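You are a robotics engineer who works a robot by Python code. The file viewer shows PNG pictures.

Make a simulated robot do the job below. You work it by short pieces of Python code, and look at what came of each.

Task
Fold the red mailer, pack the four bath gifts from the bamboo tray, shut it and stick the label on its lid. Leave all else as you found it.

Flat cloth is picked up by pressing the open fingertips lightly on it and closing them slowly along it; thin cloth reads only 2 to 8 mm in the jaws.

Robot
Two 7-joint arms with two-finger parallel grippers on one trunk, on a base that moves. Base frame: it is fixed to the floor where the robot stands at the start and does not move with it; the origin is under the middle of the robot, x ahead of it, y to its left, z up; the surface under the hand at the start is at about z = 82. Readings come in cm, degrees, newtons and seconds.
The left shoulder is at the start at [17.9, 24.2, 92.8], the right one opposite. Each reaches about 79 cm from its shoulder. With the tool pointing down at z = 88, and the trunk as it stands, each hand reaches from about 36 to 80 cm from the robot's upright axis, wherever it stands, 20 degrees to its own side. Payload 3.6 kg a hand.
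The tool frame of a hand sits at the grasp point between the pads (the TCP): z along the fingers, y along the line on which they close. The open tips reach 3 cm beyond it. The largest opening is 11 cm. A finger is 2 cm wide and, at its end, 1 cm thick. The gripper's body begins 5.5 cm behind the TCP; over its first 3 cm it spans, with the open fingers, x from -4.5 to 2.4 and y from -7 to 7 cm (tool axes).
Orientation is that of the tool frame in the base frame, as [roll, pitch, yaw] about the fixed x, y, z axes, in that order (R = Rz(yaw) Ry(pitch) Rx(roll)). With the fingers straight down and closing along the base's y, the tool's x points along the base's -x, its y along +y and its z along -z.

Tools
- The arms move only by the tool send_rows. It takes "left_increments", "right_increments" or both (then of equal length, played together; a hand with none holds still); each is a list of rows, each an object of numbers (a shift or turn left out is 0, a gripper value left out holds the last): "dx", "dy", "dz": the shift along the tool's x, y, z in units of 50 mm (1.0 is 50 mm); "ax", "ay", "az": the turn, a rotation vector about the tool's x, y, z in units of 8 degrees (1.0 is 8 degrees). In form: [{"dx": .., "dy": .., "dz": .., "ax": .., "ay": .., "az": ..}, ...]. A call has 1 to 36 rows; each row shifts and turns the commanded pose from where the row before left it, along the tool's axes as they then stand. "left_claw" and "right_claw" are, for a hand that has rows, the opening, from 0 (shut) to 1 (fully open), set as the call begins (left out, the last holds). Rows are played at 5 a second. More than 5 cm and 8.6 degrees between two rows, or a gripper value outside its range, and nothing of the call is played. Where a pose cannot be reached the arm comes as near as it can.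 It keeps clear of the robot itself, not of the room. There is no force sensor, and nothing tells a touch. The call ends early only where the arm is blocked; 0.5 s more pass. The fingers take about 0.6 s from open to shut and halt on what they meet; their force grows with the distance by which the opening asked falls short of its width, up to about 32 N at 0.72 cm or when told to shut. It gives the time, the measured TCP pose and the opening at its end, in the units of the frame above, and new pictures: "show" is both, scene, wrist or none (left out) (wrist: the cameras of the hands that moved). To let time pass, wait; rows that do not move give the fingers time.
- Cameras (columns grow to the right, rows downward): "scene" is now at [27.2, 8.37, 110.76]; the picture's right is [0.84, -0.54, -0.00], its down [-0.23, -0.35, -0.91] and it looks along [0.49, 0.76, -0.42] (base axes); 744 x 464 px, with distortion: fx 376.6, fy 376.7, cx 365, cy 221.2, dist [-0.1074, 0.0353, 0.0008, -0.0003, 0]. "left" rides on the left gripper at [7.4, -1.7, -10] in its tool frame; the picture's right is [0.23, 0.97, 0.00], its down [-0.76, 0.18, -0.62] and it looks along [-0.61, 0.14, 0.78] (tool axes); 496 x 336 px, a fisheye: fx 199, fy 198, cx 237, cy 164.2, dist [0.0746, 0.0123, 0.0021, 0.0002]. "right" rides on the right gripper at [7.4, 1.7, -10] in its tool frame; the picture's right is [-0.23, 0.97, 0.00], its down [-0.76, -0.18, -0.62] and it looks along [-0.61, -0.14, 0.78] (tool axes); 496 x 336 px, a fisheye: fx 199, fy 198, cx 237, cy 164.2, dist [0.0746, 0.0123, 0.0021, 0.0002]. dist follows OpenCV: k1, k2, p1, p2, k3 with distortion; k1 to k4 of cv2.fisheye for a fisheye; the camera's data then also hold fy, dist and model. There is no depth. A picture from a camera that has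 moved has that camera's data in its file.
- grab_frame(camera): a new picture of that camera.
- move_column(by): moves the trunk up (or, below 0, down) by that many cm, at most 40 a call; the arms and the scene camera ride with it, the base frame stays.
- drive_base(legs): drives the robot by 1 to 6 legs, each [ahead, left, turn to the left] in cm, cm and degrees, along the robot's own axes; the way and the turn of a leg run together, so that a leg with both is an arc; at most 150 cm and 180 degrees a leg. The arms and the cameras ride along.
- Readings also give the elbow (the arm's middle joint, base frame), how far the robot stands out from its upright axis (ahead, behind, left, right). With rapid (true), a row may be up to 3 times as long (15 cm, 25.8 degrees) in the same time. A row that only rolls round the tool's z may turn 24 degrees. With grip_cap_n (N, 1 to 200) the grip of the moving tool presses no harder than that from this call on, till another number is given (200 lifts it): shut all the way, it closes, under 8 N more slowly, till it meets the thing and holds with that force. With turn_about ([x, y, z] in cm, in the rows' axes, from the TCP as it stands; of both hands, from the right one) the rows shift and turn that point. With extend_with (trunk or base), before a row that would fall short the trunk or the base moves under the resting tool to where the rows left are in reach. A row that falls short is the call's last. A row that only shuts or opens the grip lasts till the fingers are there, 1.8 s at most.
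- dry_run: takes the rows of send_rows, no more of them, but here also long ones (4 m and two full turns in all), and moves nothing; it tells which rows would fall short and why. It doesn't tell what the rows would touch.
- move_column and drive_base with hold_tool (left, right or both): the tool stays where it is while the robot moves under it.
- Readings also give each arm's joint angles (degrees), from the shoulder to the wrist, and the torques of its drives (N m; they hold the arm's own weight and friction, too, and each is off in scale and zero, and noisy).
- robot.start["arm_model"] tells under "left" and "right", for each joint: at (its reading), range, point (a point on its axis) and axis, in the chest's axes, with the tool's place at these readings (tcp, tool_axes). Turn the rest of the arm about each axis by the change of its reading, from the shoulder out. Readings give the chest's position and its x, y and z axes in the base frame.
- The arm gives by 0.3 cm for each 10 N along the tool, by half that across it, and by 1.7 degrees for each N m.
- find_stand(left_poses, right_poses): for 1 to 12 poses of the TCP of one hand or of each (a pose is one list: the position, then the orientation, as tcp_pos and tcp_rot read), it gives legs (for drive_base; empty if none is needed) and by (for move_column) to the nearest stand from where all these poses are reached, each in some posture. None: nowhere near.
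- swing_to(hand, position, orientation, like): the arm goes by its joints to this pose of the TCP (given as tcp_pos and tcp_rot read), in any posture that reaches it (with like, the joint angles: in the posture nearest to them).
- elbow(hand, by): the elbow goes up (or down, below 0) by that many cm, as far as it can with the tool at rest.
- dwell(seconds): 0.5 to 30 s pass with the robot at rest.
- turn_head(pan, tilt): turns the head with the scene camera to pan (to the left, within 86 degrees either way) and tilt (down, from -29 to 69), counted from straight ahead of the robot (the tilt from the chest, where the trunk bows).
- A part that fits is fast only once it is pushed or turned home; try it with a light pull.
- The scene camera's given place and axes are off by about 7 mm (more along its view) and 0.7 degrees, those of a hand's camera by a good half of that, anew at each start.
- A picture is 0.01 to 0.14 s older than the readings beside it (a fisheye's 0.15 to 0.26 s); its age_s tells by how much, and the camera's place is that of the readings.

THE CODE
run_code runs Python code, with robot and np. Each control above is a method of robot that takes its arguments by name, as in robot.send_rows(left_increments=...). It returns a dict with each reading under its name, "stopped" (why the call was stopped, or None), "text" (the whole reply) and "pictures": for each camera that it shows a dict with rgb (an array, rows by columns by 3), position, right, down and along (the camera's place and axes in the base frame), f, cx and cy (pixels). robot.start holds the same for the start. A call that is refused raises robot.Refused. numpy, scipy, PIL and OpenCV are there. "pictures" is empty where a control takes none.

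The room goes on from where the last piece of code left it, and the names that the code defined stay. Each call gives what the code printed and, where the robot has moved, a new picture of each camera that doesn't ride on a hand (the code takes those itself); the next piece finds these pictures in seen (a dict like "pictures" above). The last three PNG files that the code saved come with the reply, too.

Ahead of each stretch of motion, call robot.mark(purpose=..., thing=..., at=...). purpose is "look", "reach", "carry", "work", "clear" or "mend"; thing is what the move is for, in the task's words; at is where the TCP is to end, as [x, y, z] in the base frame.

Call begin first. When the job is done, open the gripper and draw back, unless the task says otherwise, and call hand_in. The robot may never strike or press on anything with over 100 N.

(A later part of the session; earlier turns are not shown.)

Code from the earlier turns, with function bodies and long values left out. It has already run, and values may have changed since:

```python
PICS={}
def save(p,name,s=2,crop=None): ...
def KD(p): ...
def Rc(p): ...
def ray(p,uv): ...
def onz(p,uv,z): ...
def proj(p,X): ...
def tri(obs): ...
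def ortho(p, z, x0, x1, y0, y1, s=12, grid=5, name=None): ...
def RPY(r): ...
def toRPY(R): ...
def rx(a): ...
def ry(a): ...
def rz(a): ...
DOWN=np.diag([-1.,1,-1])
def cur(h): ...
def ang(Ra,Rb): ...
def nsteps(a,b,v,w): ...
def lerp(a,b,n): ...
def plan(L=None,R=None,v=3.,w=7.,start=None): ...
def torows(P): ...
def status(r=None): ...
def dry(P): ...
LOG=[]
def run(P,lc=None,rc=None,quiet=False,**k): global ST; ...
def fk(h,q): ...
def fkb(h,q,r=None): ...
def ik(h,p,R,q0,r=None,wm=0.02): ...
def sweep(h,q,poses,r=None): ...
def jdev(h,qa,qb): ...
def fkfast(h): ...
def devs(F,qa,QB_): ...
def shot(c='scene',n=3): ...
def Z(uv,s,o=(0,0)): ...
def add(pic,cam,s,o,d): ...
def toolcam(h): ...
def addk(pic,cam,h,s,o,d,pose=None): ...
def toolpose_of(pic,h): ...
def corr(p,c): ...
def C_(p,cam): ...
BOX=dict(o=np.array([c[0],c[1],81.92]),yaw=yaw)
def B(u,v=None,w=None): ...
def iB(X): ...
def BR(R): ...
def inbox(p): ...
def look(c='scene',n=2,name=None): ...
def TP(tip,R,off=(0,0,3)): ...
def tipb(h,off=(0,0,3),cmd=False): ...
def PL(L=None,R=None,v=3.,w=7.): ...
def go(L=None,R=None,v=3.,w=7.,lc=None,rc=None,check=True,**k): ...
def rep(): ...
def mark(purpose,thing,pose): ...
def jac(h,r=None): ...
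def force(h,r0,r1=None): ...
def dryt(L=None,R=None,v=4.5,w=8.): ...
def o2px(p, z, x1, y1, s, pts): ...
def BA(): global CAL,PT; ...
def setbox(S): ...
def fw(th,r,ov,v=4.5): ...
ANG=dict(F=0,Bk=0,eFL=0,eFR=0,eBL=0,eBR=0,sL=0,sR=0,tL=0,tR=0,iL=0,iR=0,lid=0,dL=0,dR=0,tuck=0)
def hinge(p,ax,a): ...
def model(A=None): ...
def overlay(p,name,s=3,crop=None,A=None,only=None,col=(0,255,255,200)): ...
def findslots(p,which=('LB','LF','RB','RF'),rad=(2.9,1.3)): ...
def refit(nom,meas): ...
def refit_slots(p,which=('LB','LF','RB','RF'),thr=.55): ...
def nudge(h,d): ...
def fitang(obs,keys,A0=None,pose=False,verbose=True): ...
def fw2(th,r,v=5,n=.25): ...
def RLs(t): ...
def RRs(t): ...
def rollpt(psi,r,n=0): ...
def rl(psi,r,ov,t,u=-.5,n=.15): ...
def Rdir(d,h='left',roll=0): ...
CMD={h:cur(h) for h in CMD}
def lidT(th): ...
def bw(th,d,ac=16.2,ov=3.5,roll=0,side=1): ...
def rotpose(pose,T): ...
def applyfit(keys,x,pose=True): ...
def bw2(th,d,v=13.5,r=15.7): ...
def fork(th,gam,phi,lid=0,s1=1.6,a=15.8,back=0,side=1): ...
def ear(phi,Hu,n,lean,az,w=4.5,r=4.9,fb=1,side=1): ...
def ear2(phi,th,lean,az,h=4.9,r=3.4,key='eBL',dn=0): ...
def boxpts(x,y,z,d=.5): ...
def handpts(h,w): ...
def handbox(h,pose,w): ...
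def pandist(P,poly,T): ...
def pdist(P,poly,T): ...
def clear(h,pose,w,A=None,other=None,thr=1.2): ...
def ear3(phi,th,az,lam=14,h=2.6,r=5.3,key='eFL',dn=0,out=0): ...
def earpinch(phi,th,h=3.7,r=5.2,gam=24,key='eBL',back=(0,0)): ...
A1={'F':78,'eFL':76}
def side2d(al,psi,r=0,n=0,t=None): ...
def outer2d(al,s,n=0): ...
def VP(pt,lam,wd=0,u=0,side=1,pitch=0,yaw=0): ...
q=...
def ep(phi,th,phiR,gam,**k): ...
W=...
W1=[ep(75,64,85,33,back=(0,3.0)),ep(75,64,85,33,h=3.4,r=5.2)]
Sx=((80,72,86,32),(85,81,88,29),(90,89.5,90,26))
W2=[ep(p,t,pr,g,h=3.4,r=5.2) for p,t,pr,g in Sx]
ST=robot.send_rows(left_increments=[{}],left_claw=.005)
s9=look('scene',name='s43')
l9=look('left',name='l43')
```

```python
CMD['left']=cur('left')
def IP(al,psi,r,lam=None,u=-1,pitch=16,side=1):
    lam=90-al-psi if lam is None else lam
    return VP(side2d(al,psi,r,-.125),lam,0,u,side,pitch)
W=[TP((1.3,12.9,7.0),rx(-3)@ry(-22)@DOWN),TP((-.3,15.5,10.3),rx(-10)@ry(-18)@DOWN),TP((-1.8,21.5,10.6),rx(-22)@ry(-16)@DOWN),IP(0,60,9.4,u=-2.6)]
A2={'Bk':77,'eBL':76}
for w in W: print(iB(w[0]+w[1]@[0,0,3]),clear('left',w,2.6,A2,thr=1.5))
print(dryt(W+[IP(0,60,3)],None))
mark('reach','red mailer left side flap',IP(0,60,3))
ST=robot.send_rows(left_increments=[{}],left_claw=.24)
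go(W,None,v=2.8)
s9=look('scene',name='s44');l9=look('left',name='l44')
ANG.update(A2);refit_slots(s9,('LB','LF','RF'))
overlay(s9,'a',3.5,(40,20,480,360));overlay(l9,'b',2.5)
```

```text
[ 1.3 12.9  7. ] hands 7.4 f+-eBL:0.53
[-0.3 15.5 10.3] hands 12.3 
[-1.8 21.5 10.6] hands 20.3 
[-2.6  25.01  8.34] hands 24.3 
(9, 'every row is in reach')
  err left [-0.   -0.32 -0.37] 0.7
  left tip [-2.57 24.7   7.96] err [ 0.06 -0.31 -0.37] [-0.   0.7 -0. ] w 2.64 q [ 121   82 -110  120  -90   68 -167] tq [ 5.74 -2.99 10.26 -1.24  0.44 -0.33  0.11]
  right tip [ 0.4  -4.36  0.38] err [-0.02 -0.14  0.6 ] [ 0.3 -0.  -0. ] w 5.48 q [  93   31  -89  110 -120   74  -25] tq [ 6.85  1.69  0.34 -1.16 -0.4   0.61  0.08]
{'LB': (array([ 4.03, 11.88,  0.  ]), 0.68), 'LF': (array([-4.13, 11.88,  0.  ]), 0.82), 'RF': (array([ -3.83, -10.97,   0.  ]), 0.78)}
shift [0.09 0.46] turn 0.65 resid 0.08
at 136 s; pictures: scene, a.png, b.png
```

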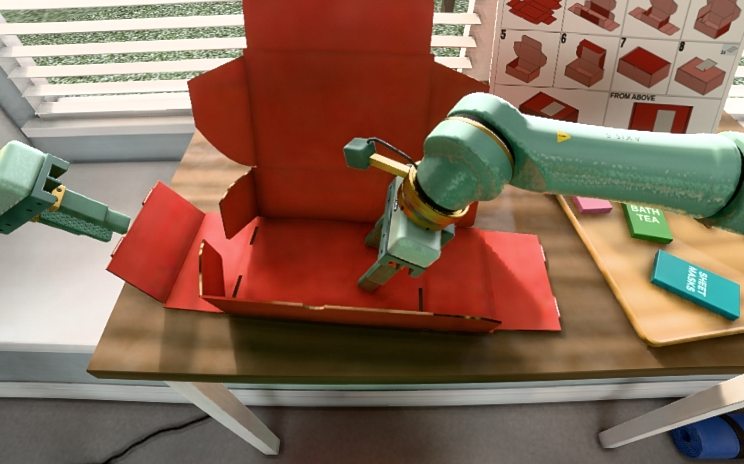

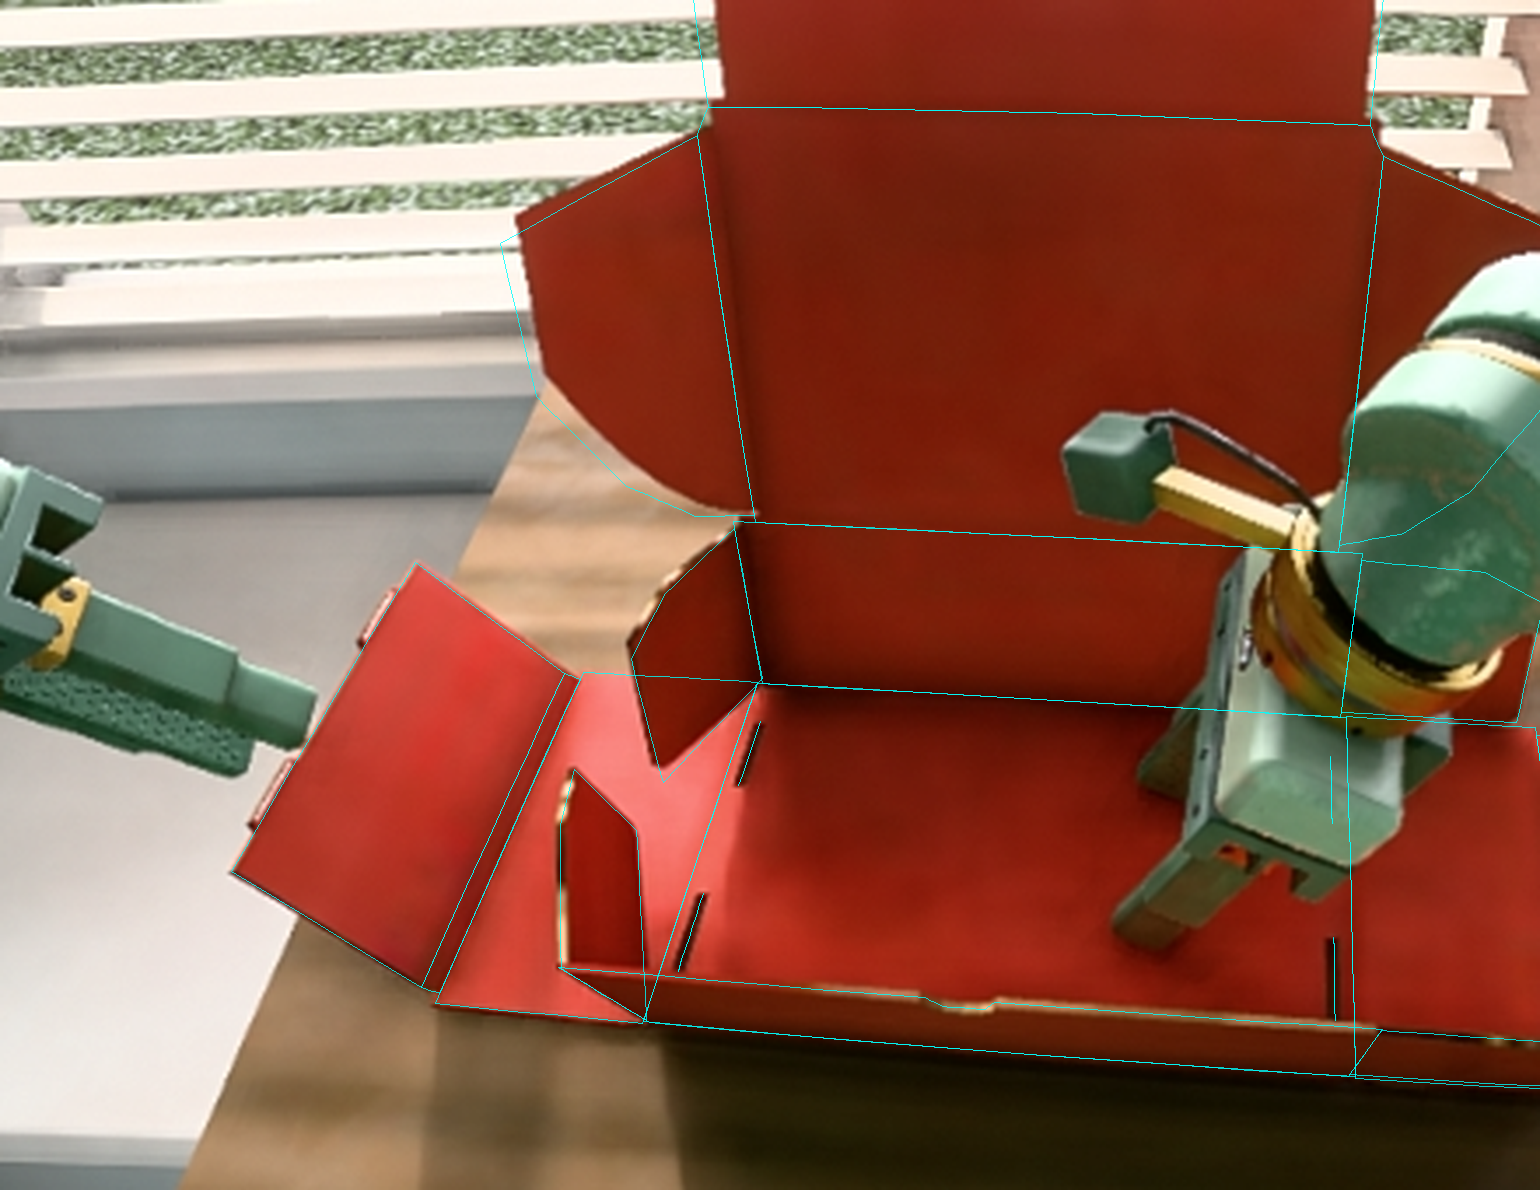

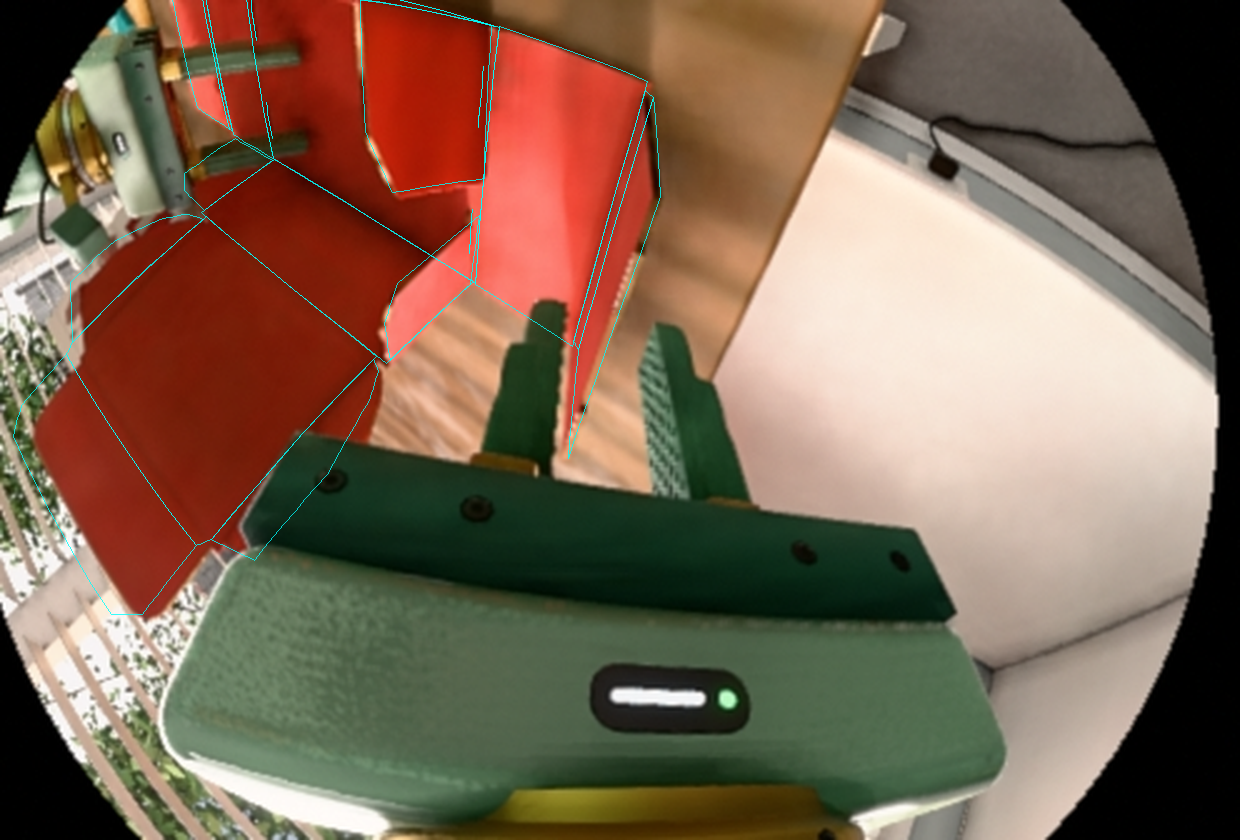

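```python
print(ST['text'])
print(fkb('left',np.array(ST['left_joint angles']))[2].round(1))
for r in LOG[-14:]: print(r['time_s'],r['left_elbow'],np.round(r['left_joint angles']),r['left_joint torques'])
print(PICS.keys())
```

```text
time_s: 136.1
left_tcp_pos: [61.29, 92.0, 92.67]
left_tcp_rot: [-149.1, 13.1, 177.2]
left_gripper_width: 2.64
left_joint angles: [120.8, 81.9, -109.8, 119.7, -89.8, 67.5, -167.0]
left_joint torques: [5.74, -2.99, 10.26, -1.24, 0.44, -0.33, 0.11]
left_elbow: [35.11, 119.83, 110.36]
right_tcp_pos: [58.91, 60.09, 85.29]
right_tcp_rot: [180.0, -25.3, 76.0]
right_gripper_width: 5.48
right_joint angles: [92.7, 30.9, -89.4, 109.6, -119.8, 74.3, -24.7]
right_joint torques: [6.85, 1.69, 0.34, -1.16, -0.4, 0.61, 0.08]
right_elbow: [45.84, 25.51, 103.78]
left joints allow a turn about the tool's z of: [0.0, -340.0]
trunk travel left (down, up): [-21.1, 55.2]
robot x, y, heading: [11.8, 67.27, -6.1]
stands out: [53.2, 28.9, 61.4, 43.5]
chest position: [20.2, 66.35, 109.78]
chest axes: [[0.9654, -0.107, -0.2378], [0.1102, 0.9939, 0.0], [0.2363, -0.0261, 0.9713]]
head pan, tilt: [0.0, 50.0]
[[ 24.   83.4 109.3]
 [ 24.7  90.2 109.3]
 [ 27.   99.2 109.7]
 [ 35.1 119.7 110.5]
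 [ 43.8 115.4 109.9]
 [ 57.9 101.9 108.7]
 [ 58.9  99.1 104.1]]
106.7 [47.85, 111.32, 105.34] [ 92.  54. -79.  84. -50.  66. -84.] [10.24, 1.67, 11.57, -0.22, 1.03, -0.08, 0.09]
107.6 [47.77, 110.89, 105.22] [ 92.  54. -79.  84. -50.  66. -84.] [10.46, 1.29, 11.02, -0.57, 0.93, -0.08, 0.09]
109.2 [45.6, 113.59, 107.08] [ 95.  60. -79.  81. -50.  77. -90.] [9.64, 0.61, 10.83, -0.72, 1.07, -0.01, 0.09]
112.3 [52.21, 104.84, 105.97] [  96.   39.  -90.   59.  -74.   91. -114.] [12.16, -0.12, 9.32, -1.22, 0.86, 0.11, 0.1]
113.8 [46.24, 113.2, 106.95] [ 98.  58. -92. 101. -82.  65. -69.] [8.85, -0.21, 10.53, -0.77, 0.72, -0.19, 0.06]
116.4 [48.93, 110.48, 109.22] [ 104.   52.  -96.  112. -108.   60.  -17.] [9.03, -0.21, 10.75, -1.08, 0.02, -0.51, 0.1]
117.3 [49.47, 109.57, 109.2] [ 104.   50.  -96.  112. -108.   60.  -16.] [9.08, -0.23, 11.06, -0.99, 0.02, -0.57, 0.08]
121.5 [38.35, 118.62, 109.46] [ 107.   76. -101.  134. -100.   76.  -63.] [6.15, -0.58, 8.81, -0.42, 0.21, -0.16, 0.17]
124.3 [44.64, 114.45, 111.37] [ 114.   62. -107.  129. -113.   71.  -89.] [8.0, -1.66, 10.31, -1.2, 0.04, -0.37, 0.09]
126.7 [50.72, 107.72, 112.34] [ 114.   46. -107.  117.  -98.   76. -141.] [9.51, -1.23, 10.65, -1.26, 0.49, -0.22, 0.11]
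128.9 [49.1, 109.02, 115.7] [ 124.   48. -113.  121. -110.   81. -136.] [8.59, -0.97, 10.26, -1.83, -0.18, -0.27, 0.13]
130.4 [51.89, 104.56, 116.09] [ 122.   38. -113.  105. -107.   82. -148.] [10.78, -0.61, 10.38, -2.07, -0.16, -0.22, 0.14]
132.6 [51.35, 105.94, 114.95] [ 121.   41. -117.  126. -139.   79. -114.] [6.4, -2.5, 7.16, -0.81, 0.88, -0.31, 0.01]
136.1 [35.11, 119.83, 110.36] [ 121.   82. -110.  120.  -90.   68. -167.] [5.74, -2.99, 10.26, -1.24, 0.44, -0.33, 0.11]
dict_keys(['scene0', 'left0', 'right0', 's1', 's2', 's3', 'r3', 'l3', 's4', 'r4', 'l4', 's5', 'r5', 'l5', 's6', 'l6', 'r6', 's7', 's8', 'l8', 'r8', 's9', 'l9', 'r9', 's10', 'l10', 'r10', 's11', 'l11', 'r11', 's12', 'l12', 's13', 'l13', 'r13', 's14', 'l14', 's15', 'l15', 'r15', 's16', 'l16', 'r16', 's17', 'l17', 'r17', 's18', 'l18', 'r18', 's19', 's20', 'l20', 's21', 'l21', 'r21', 's22', 'l22', 's23', 'l23', 'l24', 's24', 's25', 'l25', 's26', 's27', 'l27', 's28', 's29', 'l29', 'r29', 'r30', 's31', 'l31', 's32', 'l32', 's33', 'l33', 'r33', 's34', 'l34', 'l35', 's36', 'l36', 'r36', 's40', 'l40', 'r40', 's41', 'l41', 's42', 'l42', 's43', 'l43', 's44', 'l44'])
at 136 s; pictures: none, as the robot has not moved
```

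```python
r=robot.grab_frame(camera='right');print(r['text'][:600])
save(PICS['scene0'],'a',2);save(PICS['s2'],'b',2);save(C_(r['pictures']['right'],'right'),'c',2)
```

```text
taken
at 136 s; pictures: a.png, b.png, c.png
```

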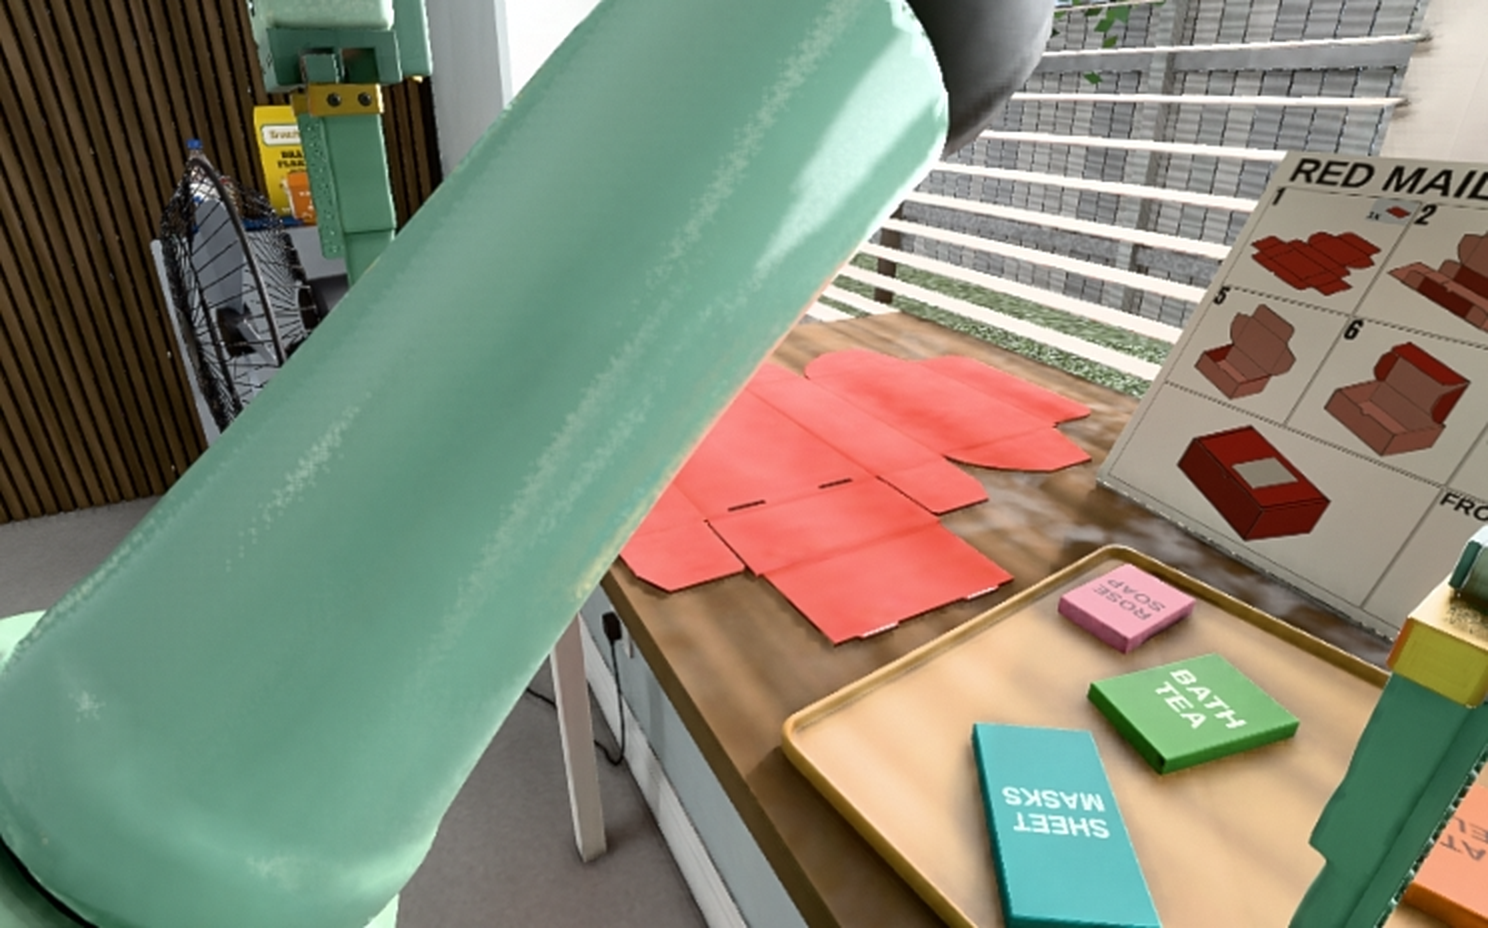

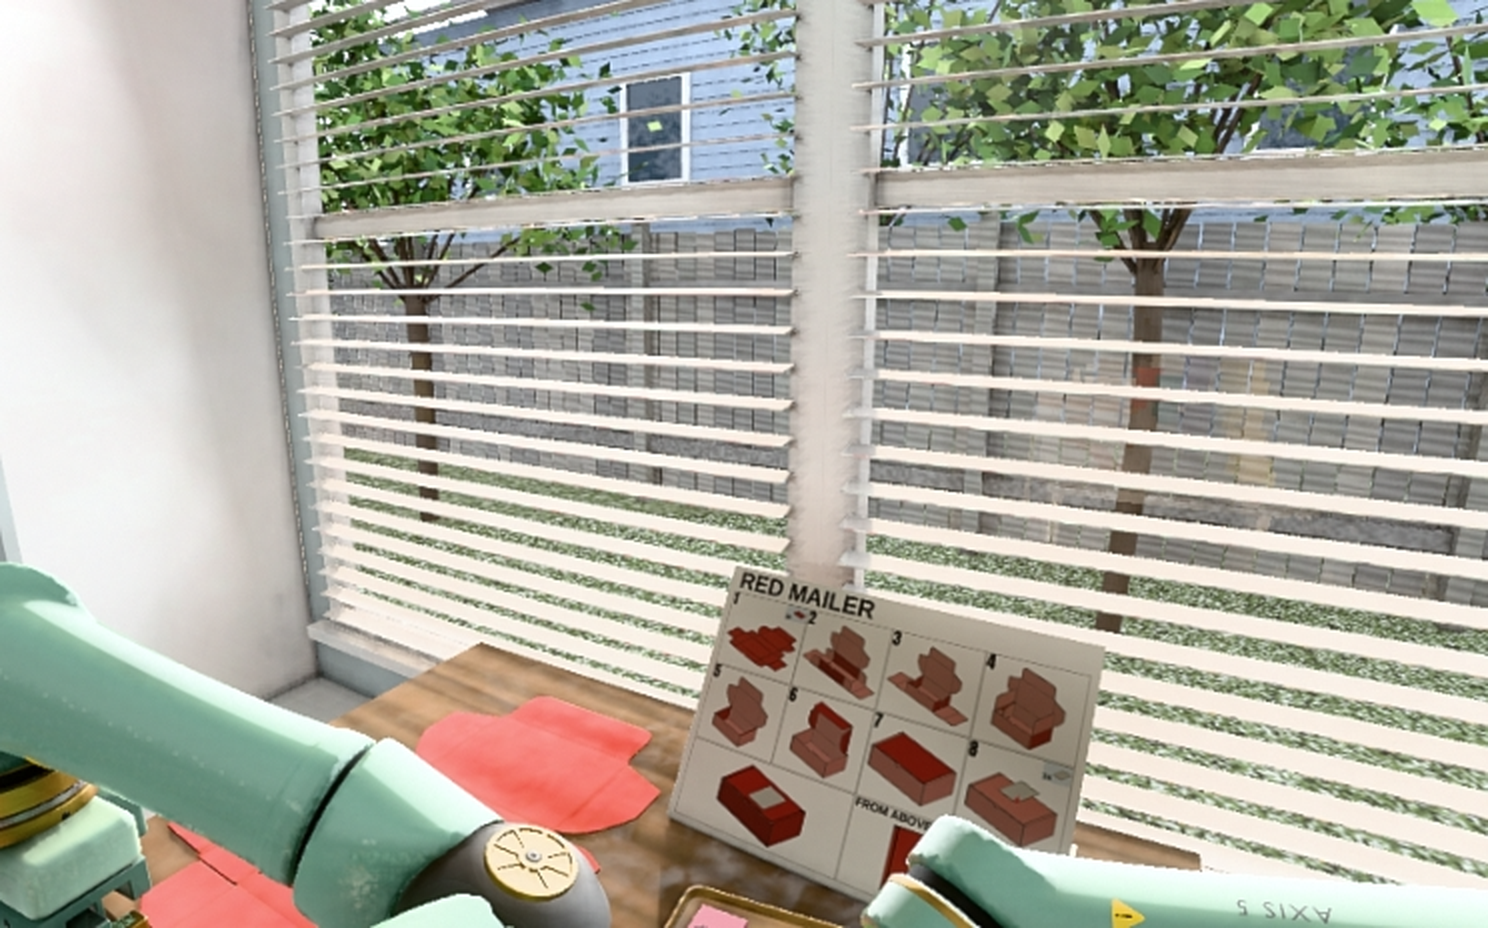

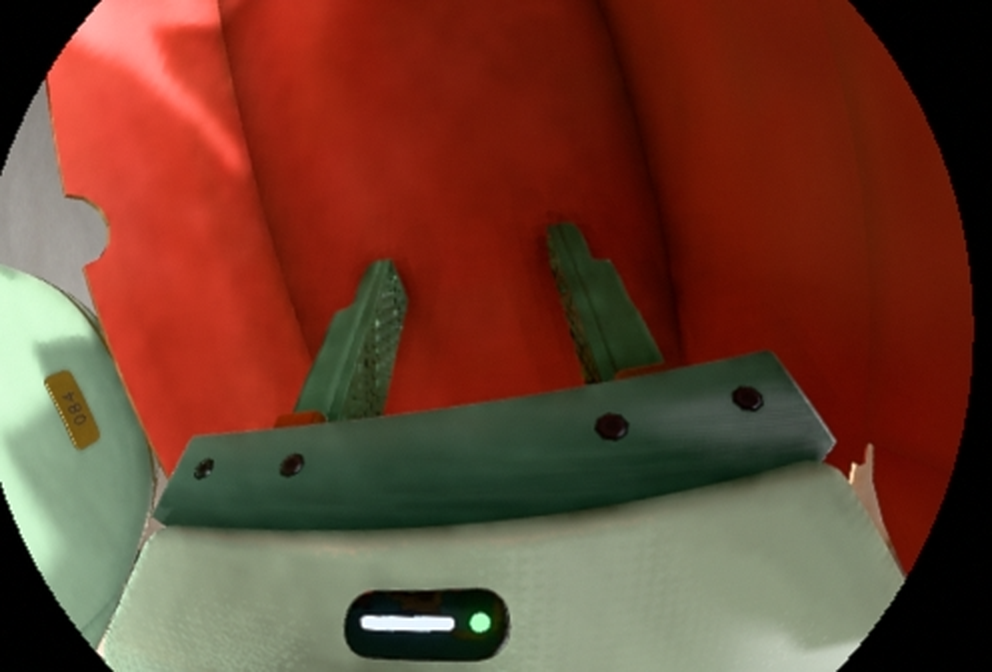

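```python
CMD['left']=cur('left');ANG.update(Bk=74,eBL=70)
g=IP(0,60,3)
P1=[IP(a,p,3) for a,p in ((10,58),(22,55),(35,51),(48,46),(60,41),(72,36))]
print(dryt([g]+P1,None));print(clear('left',P1[-1],.25,{'sL':72,'tL':18,'iL':18}))
mark('reach','red mailer left side flap',g)
go([g],None,v=2.2)
ST=robot.send_rows(left_increments=[{}],left_claw=.008);print(ST['left_gripper_width']);r0=ST
mark('work','red mailer left side wall',P1[-1])
go(P1[:3],None,v=1.3)
print(force('left',r0),force('right',r0))
s9=look('scene',name='s45');l9=look('left',name='l45')
ANG.update(sL=35,tL=25.5,iL=25.5)
overlay(s9,'a',3.5,(40,60,480,360));overlay(l9,'b',2.5)
```

```text
(10, 'every row is in reach')
hands 6.1 f+-iL:-0.04 f--iL:0.04
  left tip [-0.99 21.61  2.6 ] err [ 0.03 -0.2  -0.2 ] [-0.1  0.3 -0.4] w 2.64 q [ 113   76 -112  119  -93   55 -160] tq [ 7.07 -1.   10.16 -0.63  0.17 -0.34  0.14]
  right tip [ 0.25 -4.82  0.38] err [-0.02 -0.14  0.6 ] [ 0.3 -0.  -0. ] w 5.48 q [  93   31  -89  110 -120   74  -25] tq [ 6.63  1.39  0.39 -1.37 -0.42  0.57  0.09]
0.27
  left tip [-1.06 19.01  7.69] err [-0.04  0.14 -0.13] [-0.2  0.4 -0.4] w 0.27 q [ 127   59 -114  127 -118   81 -139] tq [ 8.72 -1.99 11.42 -3.37 -0.98 -0.25  0.18]
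  right tip [ 0.4  -4.7   0.42] err [ 0.12 -0.03  0.64] [ 0.5 -0.1 -0.1] w 5.47 q [  92   31  -90  109 -120   74  -25] tq [ 7.36  2.98  0.   -1.08 -0.52  1.02  0.03]
[-3.12  3.17 -5.18] [-0.1   1.44 -0.32]
at 139 s; pictures: scene, a.png, b.png
```

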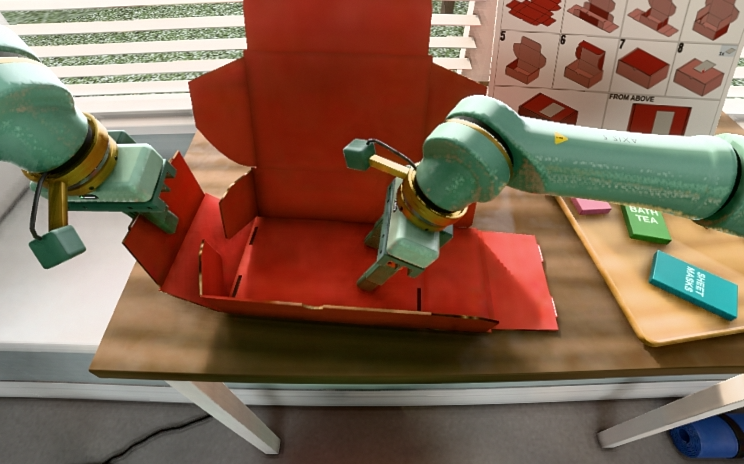

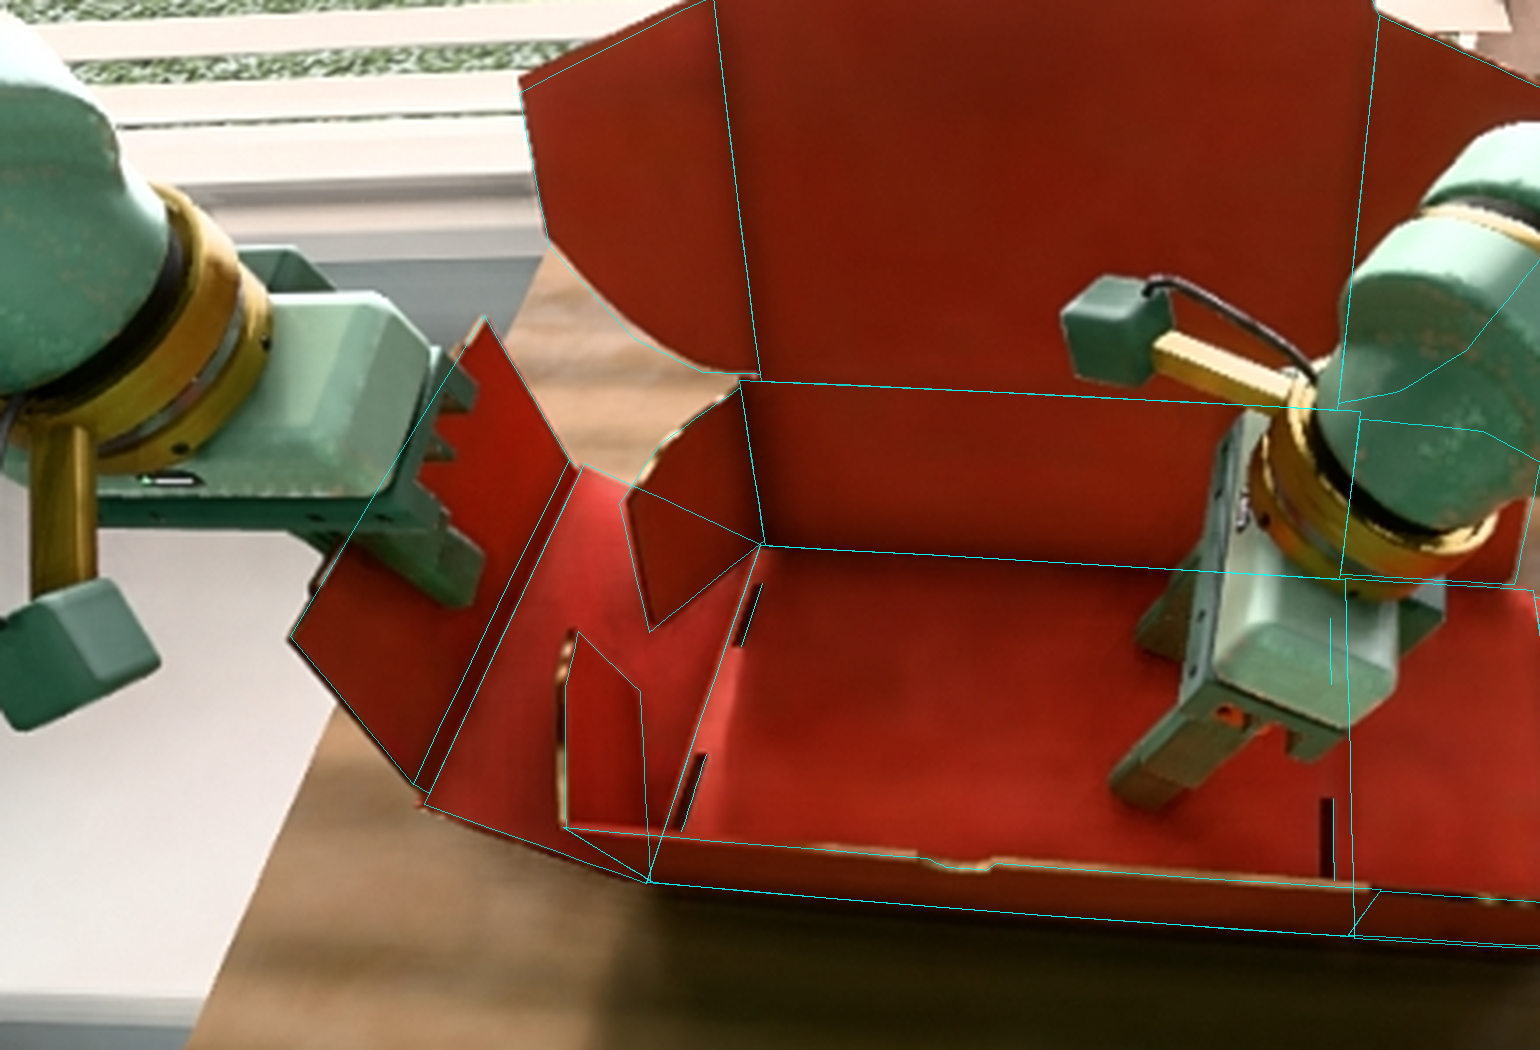

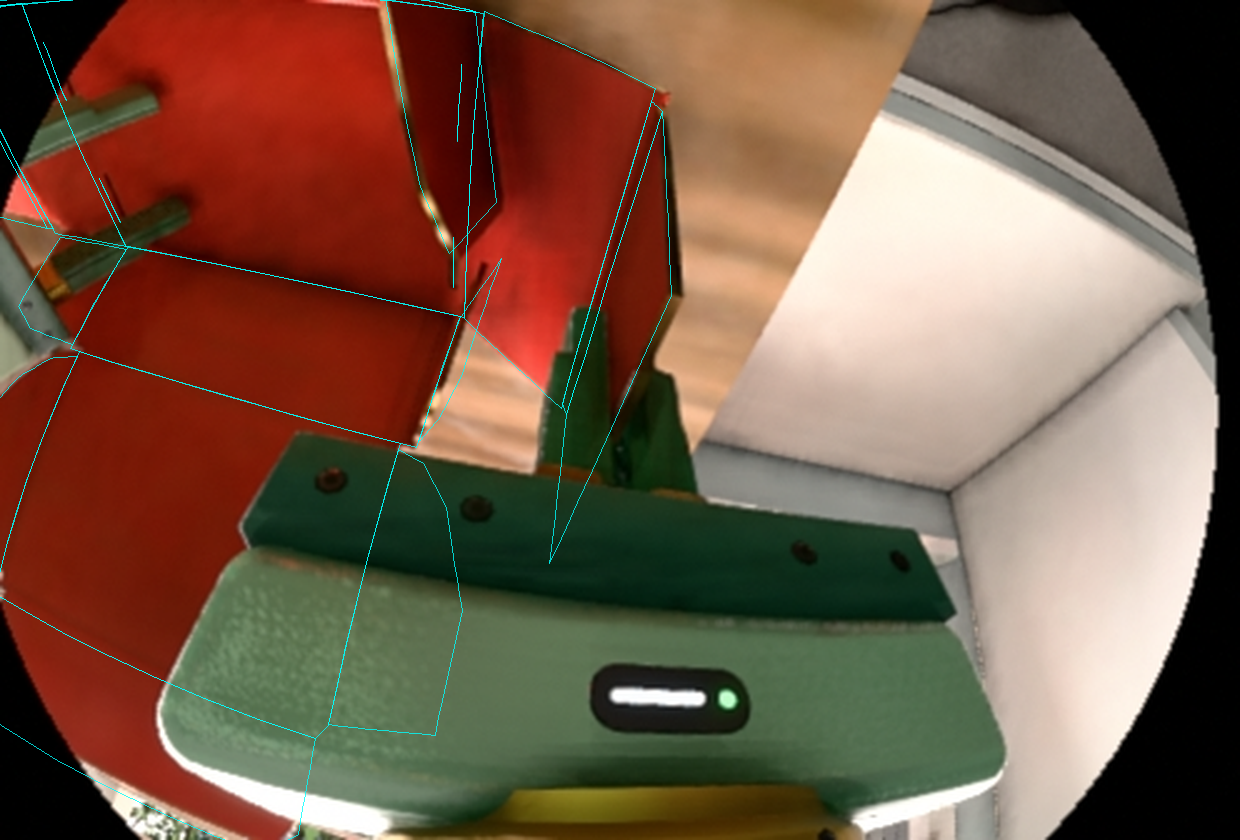

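```python
P1=[IP(a,p,3) for a,p in ((48,46),(61,41),(75,36))]
mark('work','red mailer left side wall',P1[-1])
go(P1,None,v=1.4)
s9=look('scene',name='s46');l9=look('left',name='l46');r9=look('right',name='r46')
ANG.update(sL=75,tL=18,iL=18,eBL=84,eFL=84)
overlay(s9,'a',3.5,(80,60,480,360));overlay(l9,'b',2.5);overlay(r9,'c',2.5);print(findslots(s9))
```

```text
left tip [-1.03 13.05 10.62] err [-0.01  0.09 -0.09] [-0.2  0.3 -0.1] w 0.27 q [ 136   28 -118  122 -122  101 -130] tq [ 9.88  0.13 10.54 -2.74 -0.45 -0.03  0.08]
  right tip [ 0.4  -4.7   0.43] err [ 0.12 -0.03  0.65] [ 0.6 -0.1 -0.1] w 5.47 q [  92   31  -89  110 -120   74  -24] tq [ 7.09  3.24 -0.39 -1.47 -0.53  1.05 -0.01]
{'LB': (array([ 4.18, 11.78,  0.  ]), 0.61), 'LF': (array([-3.98, 11.72,  0.  ]), 0.73), 'RB': (array([  3.08, -11.07,   0.  ]), 0.21), 'RF': (array([ -4.03, -11.22,   0.  ]), 0.87)}
at 141 s; pictures: scene, a.png, b.png, c.png
```

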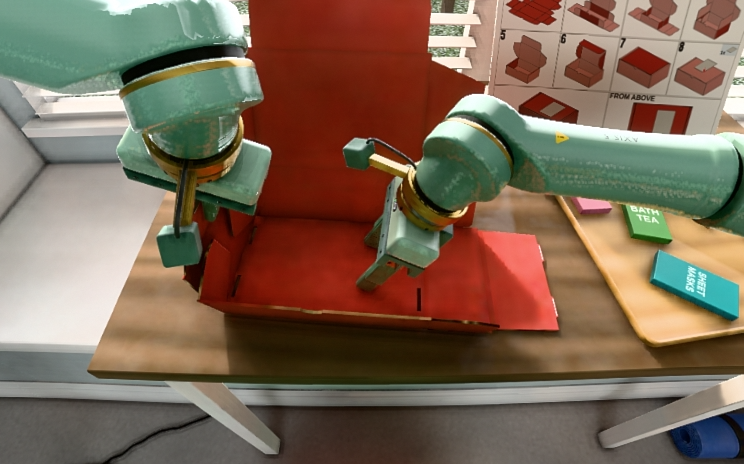

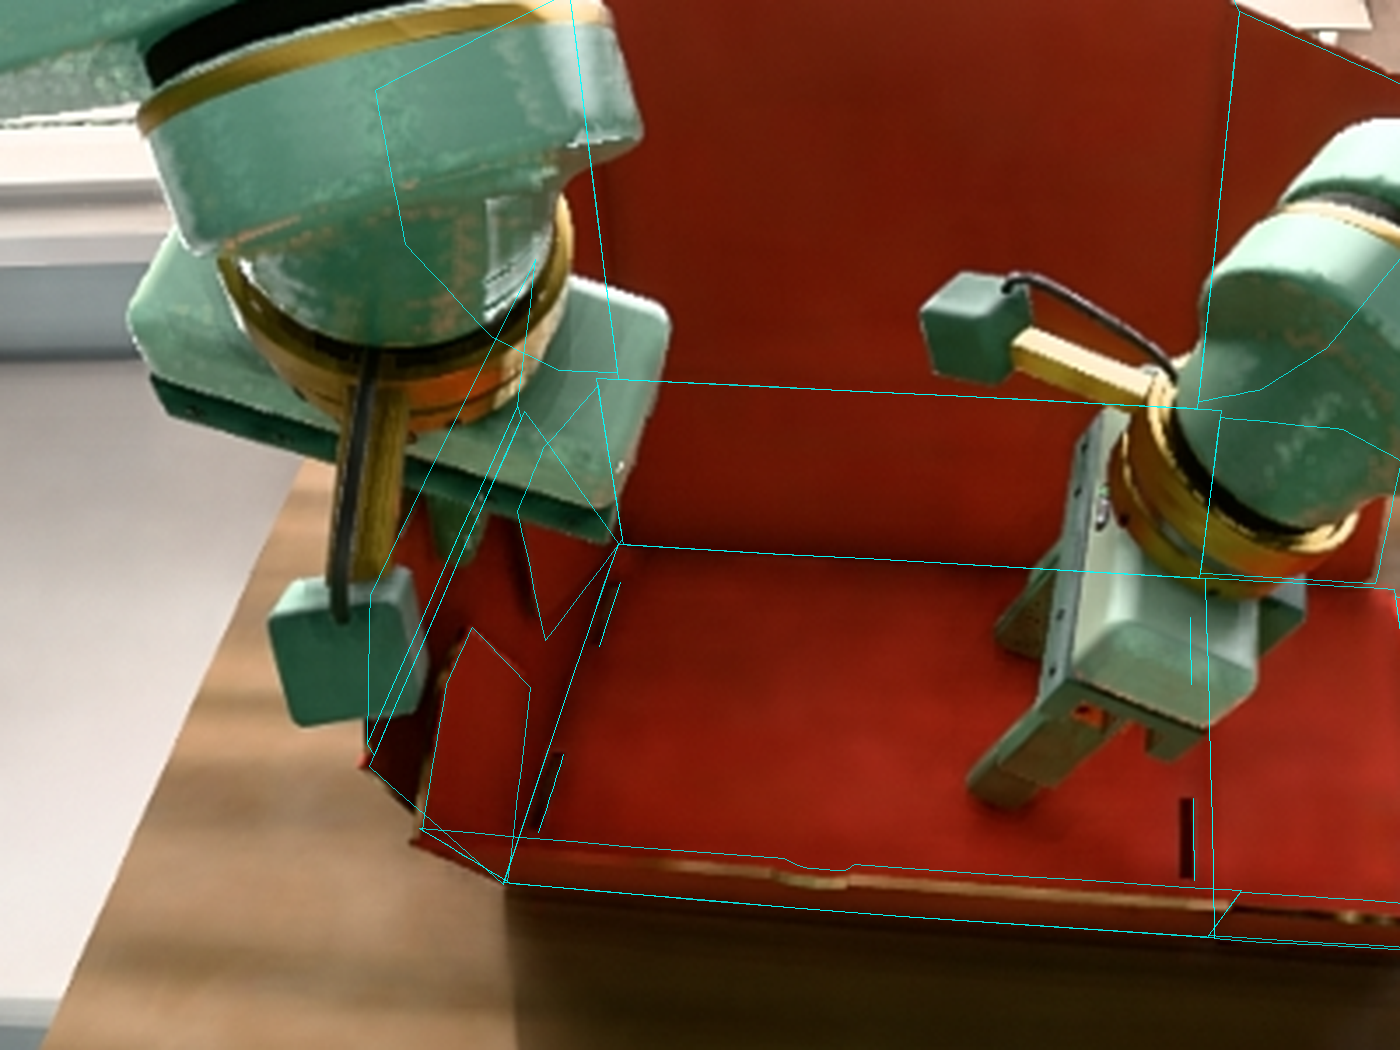

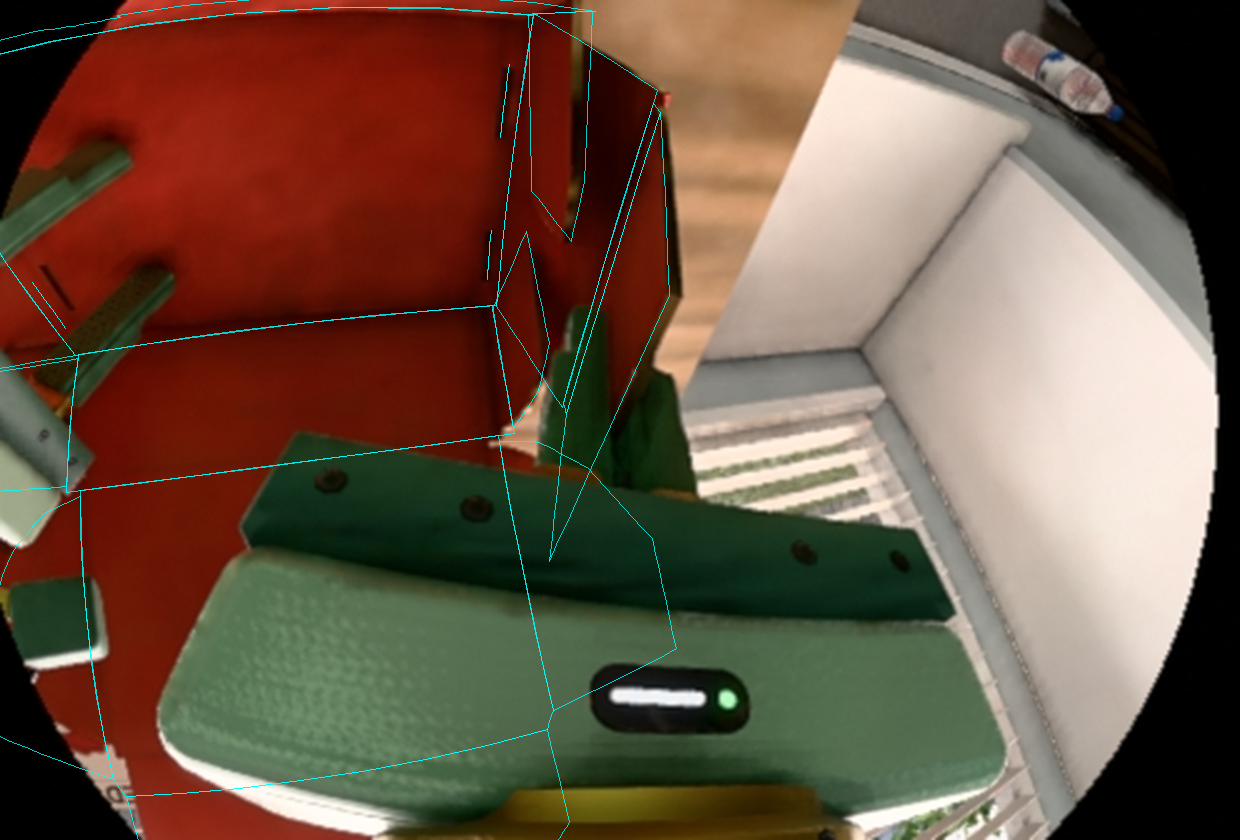

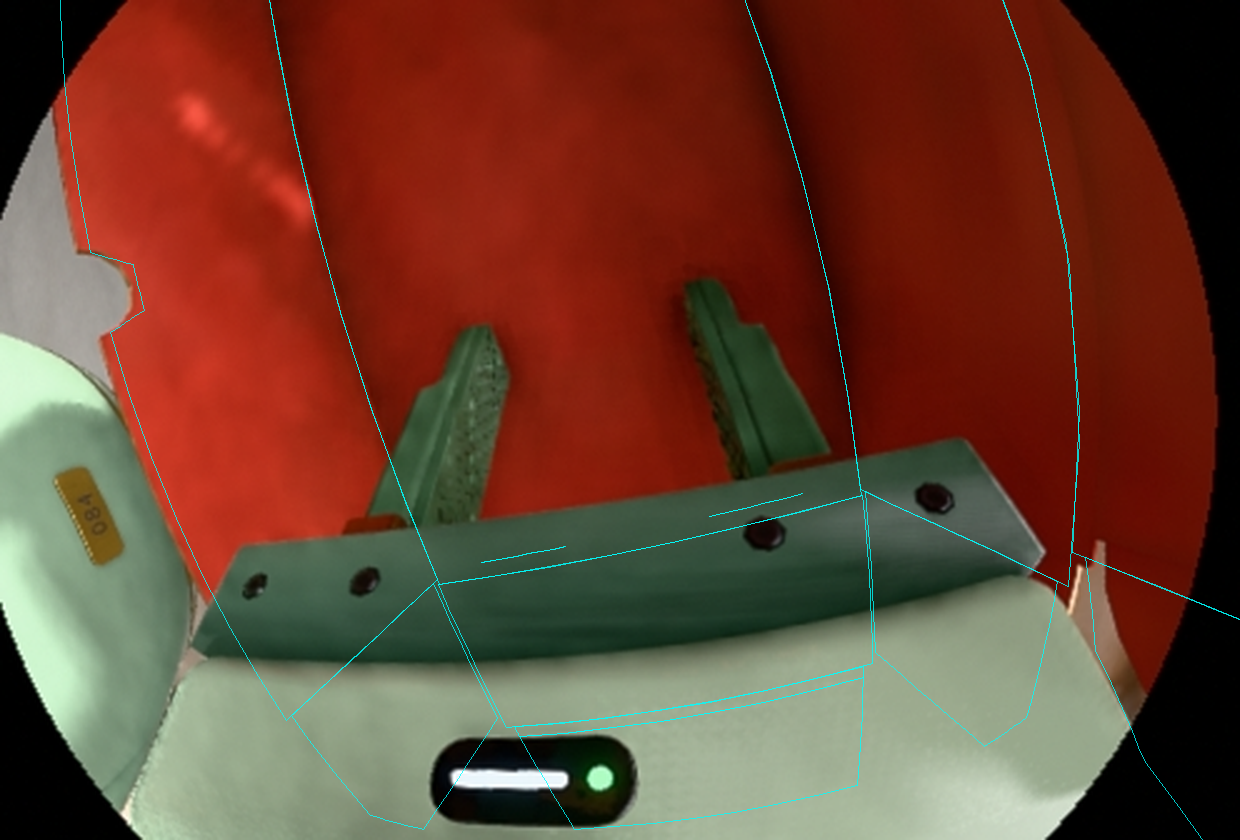

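```python
BOX['o']=B(.08,.22,0);ANG.update(F=71,Bk=70)
def VP(pt,lam,wd=0,u=0,side=1,pitch=16,yaw=0,cx=.7):
    R=rz(yaw*side)@rx(-lam*side)@ry(-pitch)@DOWN
    return TP((u,side*pt[0],pt[1]),R,off=(cx,side*wd/2,3))
def IP(al,psi,r,lam=None,u=-1,pitch=16,side=1):
    lam=90-al-psi if lam is None else lam
    return VP(side2d(al,psi,r,-.125),lam,0,u,side,pitch,cx=0)
Pb=[IP(60,42,3),IP(44,48,3)]
Po=[VP((23.2,6.3),16,11,-.8),VP((23.6,3.6),38,11,-.7,pitch=18),VP((21.8,1.9),56,11,-.6,pitch=20)]
Pu=[VP((17.3,1.15),62,11,-.6,pitch=20)]
for al in (18,28):
  A3={'sL':al,'tL':29,'iL':29,'eBL':75,'eFL':75}
  for w in Po+Pu: print(al,iB(w[0]+w[1]@[0,0,3]),clear('left',w,11,A3,thr=1.5))
print(dryt(Pb+Po+Pu,None))
```

```text
18 [-0.13 17.97  8.  ] hands 13.5 
18 [-0.03 19.4   7.16] hands 15.9 
18 [ 0.06 18.92  6.59] hands 16.5 f+-table:1.39
18 [ 0.06 14.93  6.12] hands 13.2 f+-sL:-0.02 f+-tL:-0.02 f+-iL:0.18 f+-table:0.60 body-iL:-0.07
28 [-0.13 17.97  8.  ] hands 13.5 
28 [-0.03 19.4   7.16] hands 15.9 
28 [ 0.06 18.92  6.59] hands 16.5 f+-table:1.39
28 [ 0.06 14.93  6.12] hands 13.2 f+-sL:1.30 f+-tL:1.30 f+-table:0.60 body-iL:0.23
(14, 'every row is in reach')
at 141 s; pictures: scene
```

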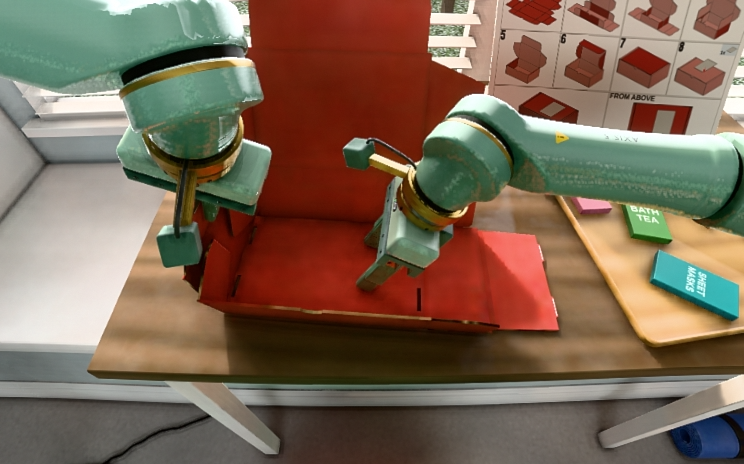

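```python
mark('reach','red mailer left side wall',Po[-1])
go(Pb,None,v=2.2)
go(Po,None,v=2.6,lc=1)
s9=look('scene',name='s47');l9=look('left',name='l47')
ANG.update(sL=22,tL=29,iL=29,eBL=75,eFL=75)
overlay(s9,'a',3.5,(40,60,440,360));overlay(l9,'b',2.5);print(findslots(s9))
```

```text
left tip [-1.07 17.67  8.92] err [-0.07 -0.03  0.13] [-0.8 -0.  -0.5] w 0.27 q [ 131   53 -116  128 -120   86 -136] tq [ 9.78 -1.81  9.93 -3.   -1.01  0.42  0.04]
  right tip [ 0.32 -4.92  0.46] err [ 0.12 -0.04  0.67] [ 0.7 -0.1  0.1] w 5.47 q [  92   31  -89  109 -120   74  -25] tq [ 6.9   3.73 -0.59 -1.54 -0.53  1.28  0.08]
  left tip [-0.02 18.93  6.54] err [-0.07  0.01 -0.06] [-0.2  0.1 -0.1] w 10.94 q [  28   64  -15  114  -89   68 -172] tq [ 5.98  6.99  9.27  0.9   0.64 -0.23  0.09]
  right tip [ 0.32 -4.92  0.41] err [ 0.12 -0.03  0.63] [ 0.6 -0.1  0.1] w 5.47 q [  92   31  -89  110 -120   74  -25] tq [ 6.35  2.25 -0.19 -1.38 -0.3   1.08  0.01]
{'LB': (array([ 4.08, 11.38,  0.  ]), 0.66), 'LF': (array([-4.13, 11.43,  0.  ]), 0.8), 'RB': (array([  3.08, -11.02,   0.  ]), 0.14), 'RF': (array([ -4.13, -11.42,   0.  ]), 0.88)}
at 147 s; pictures: scene, a.png, b.png
```

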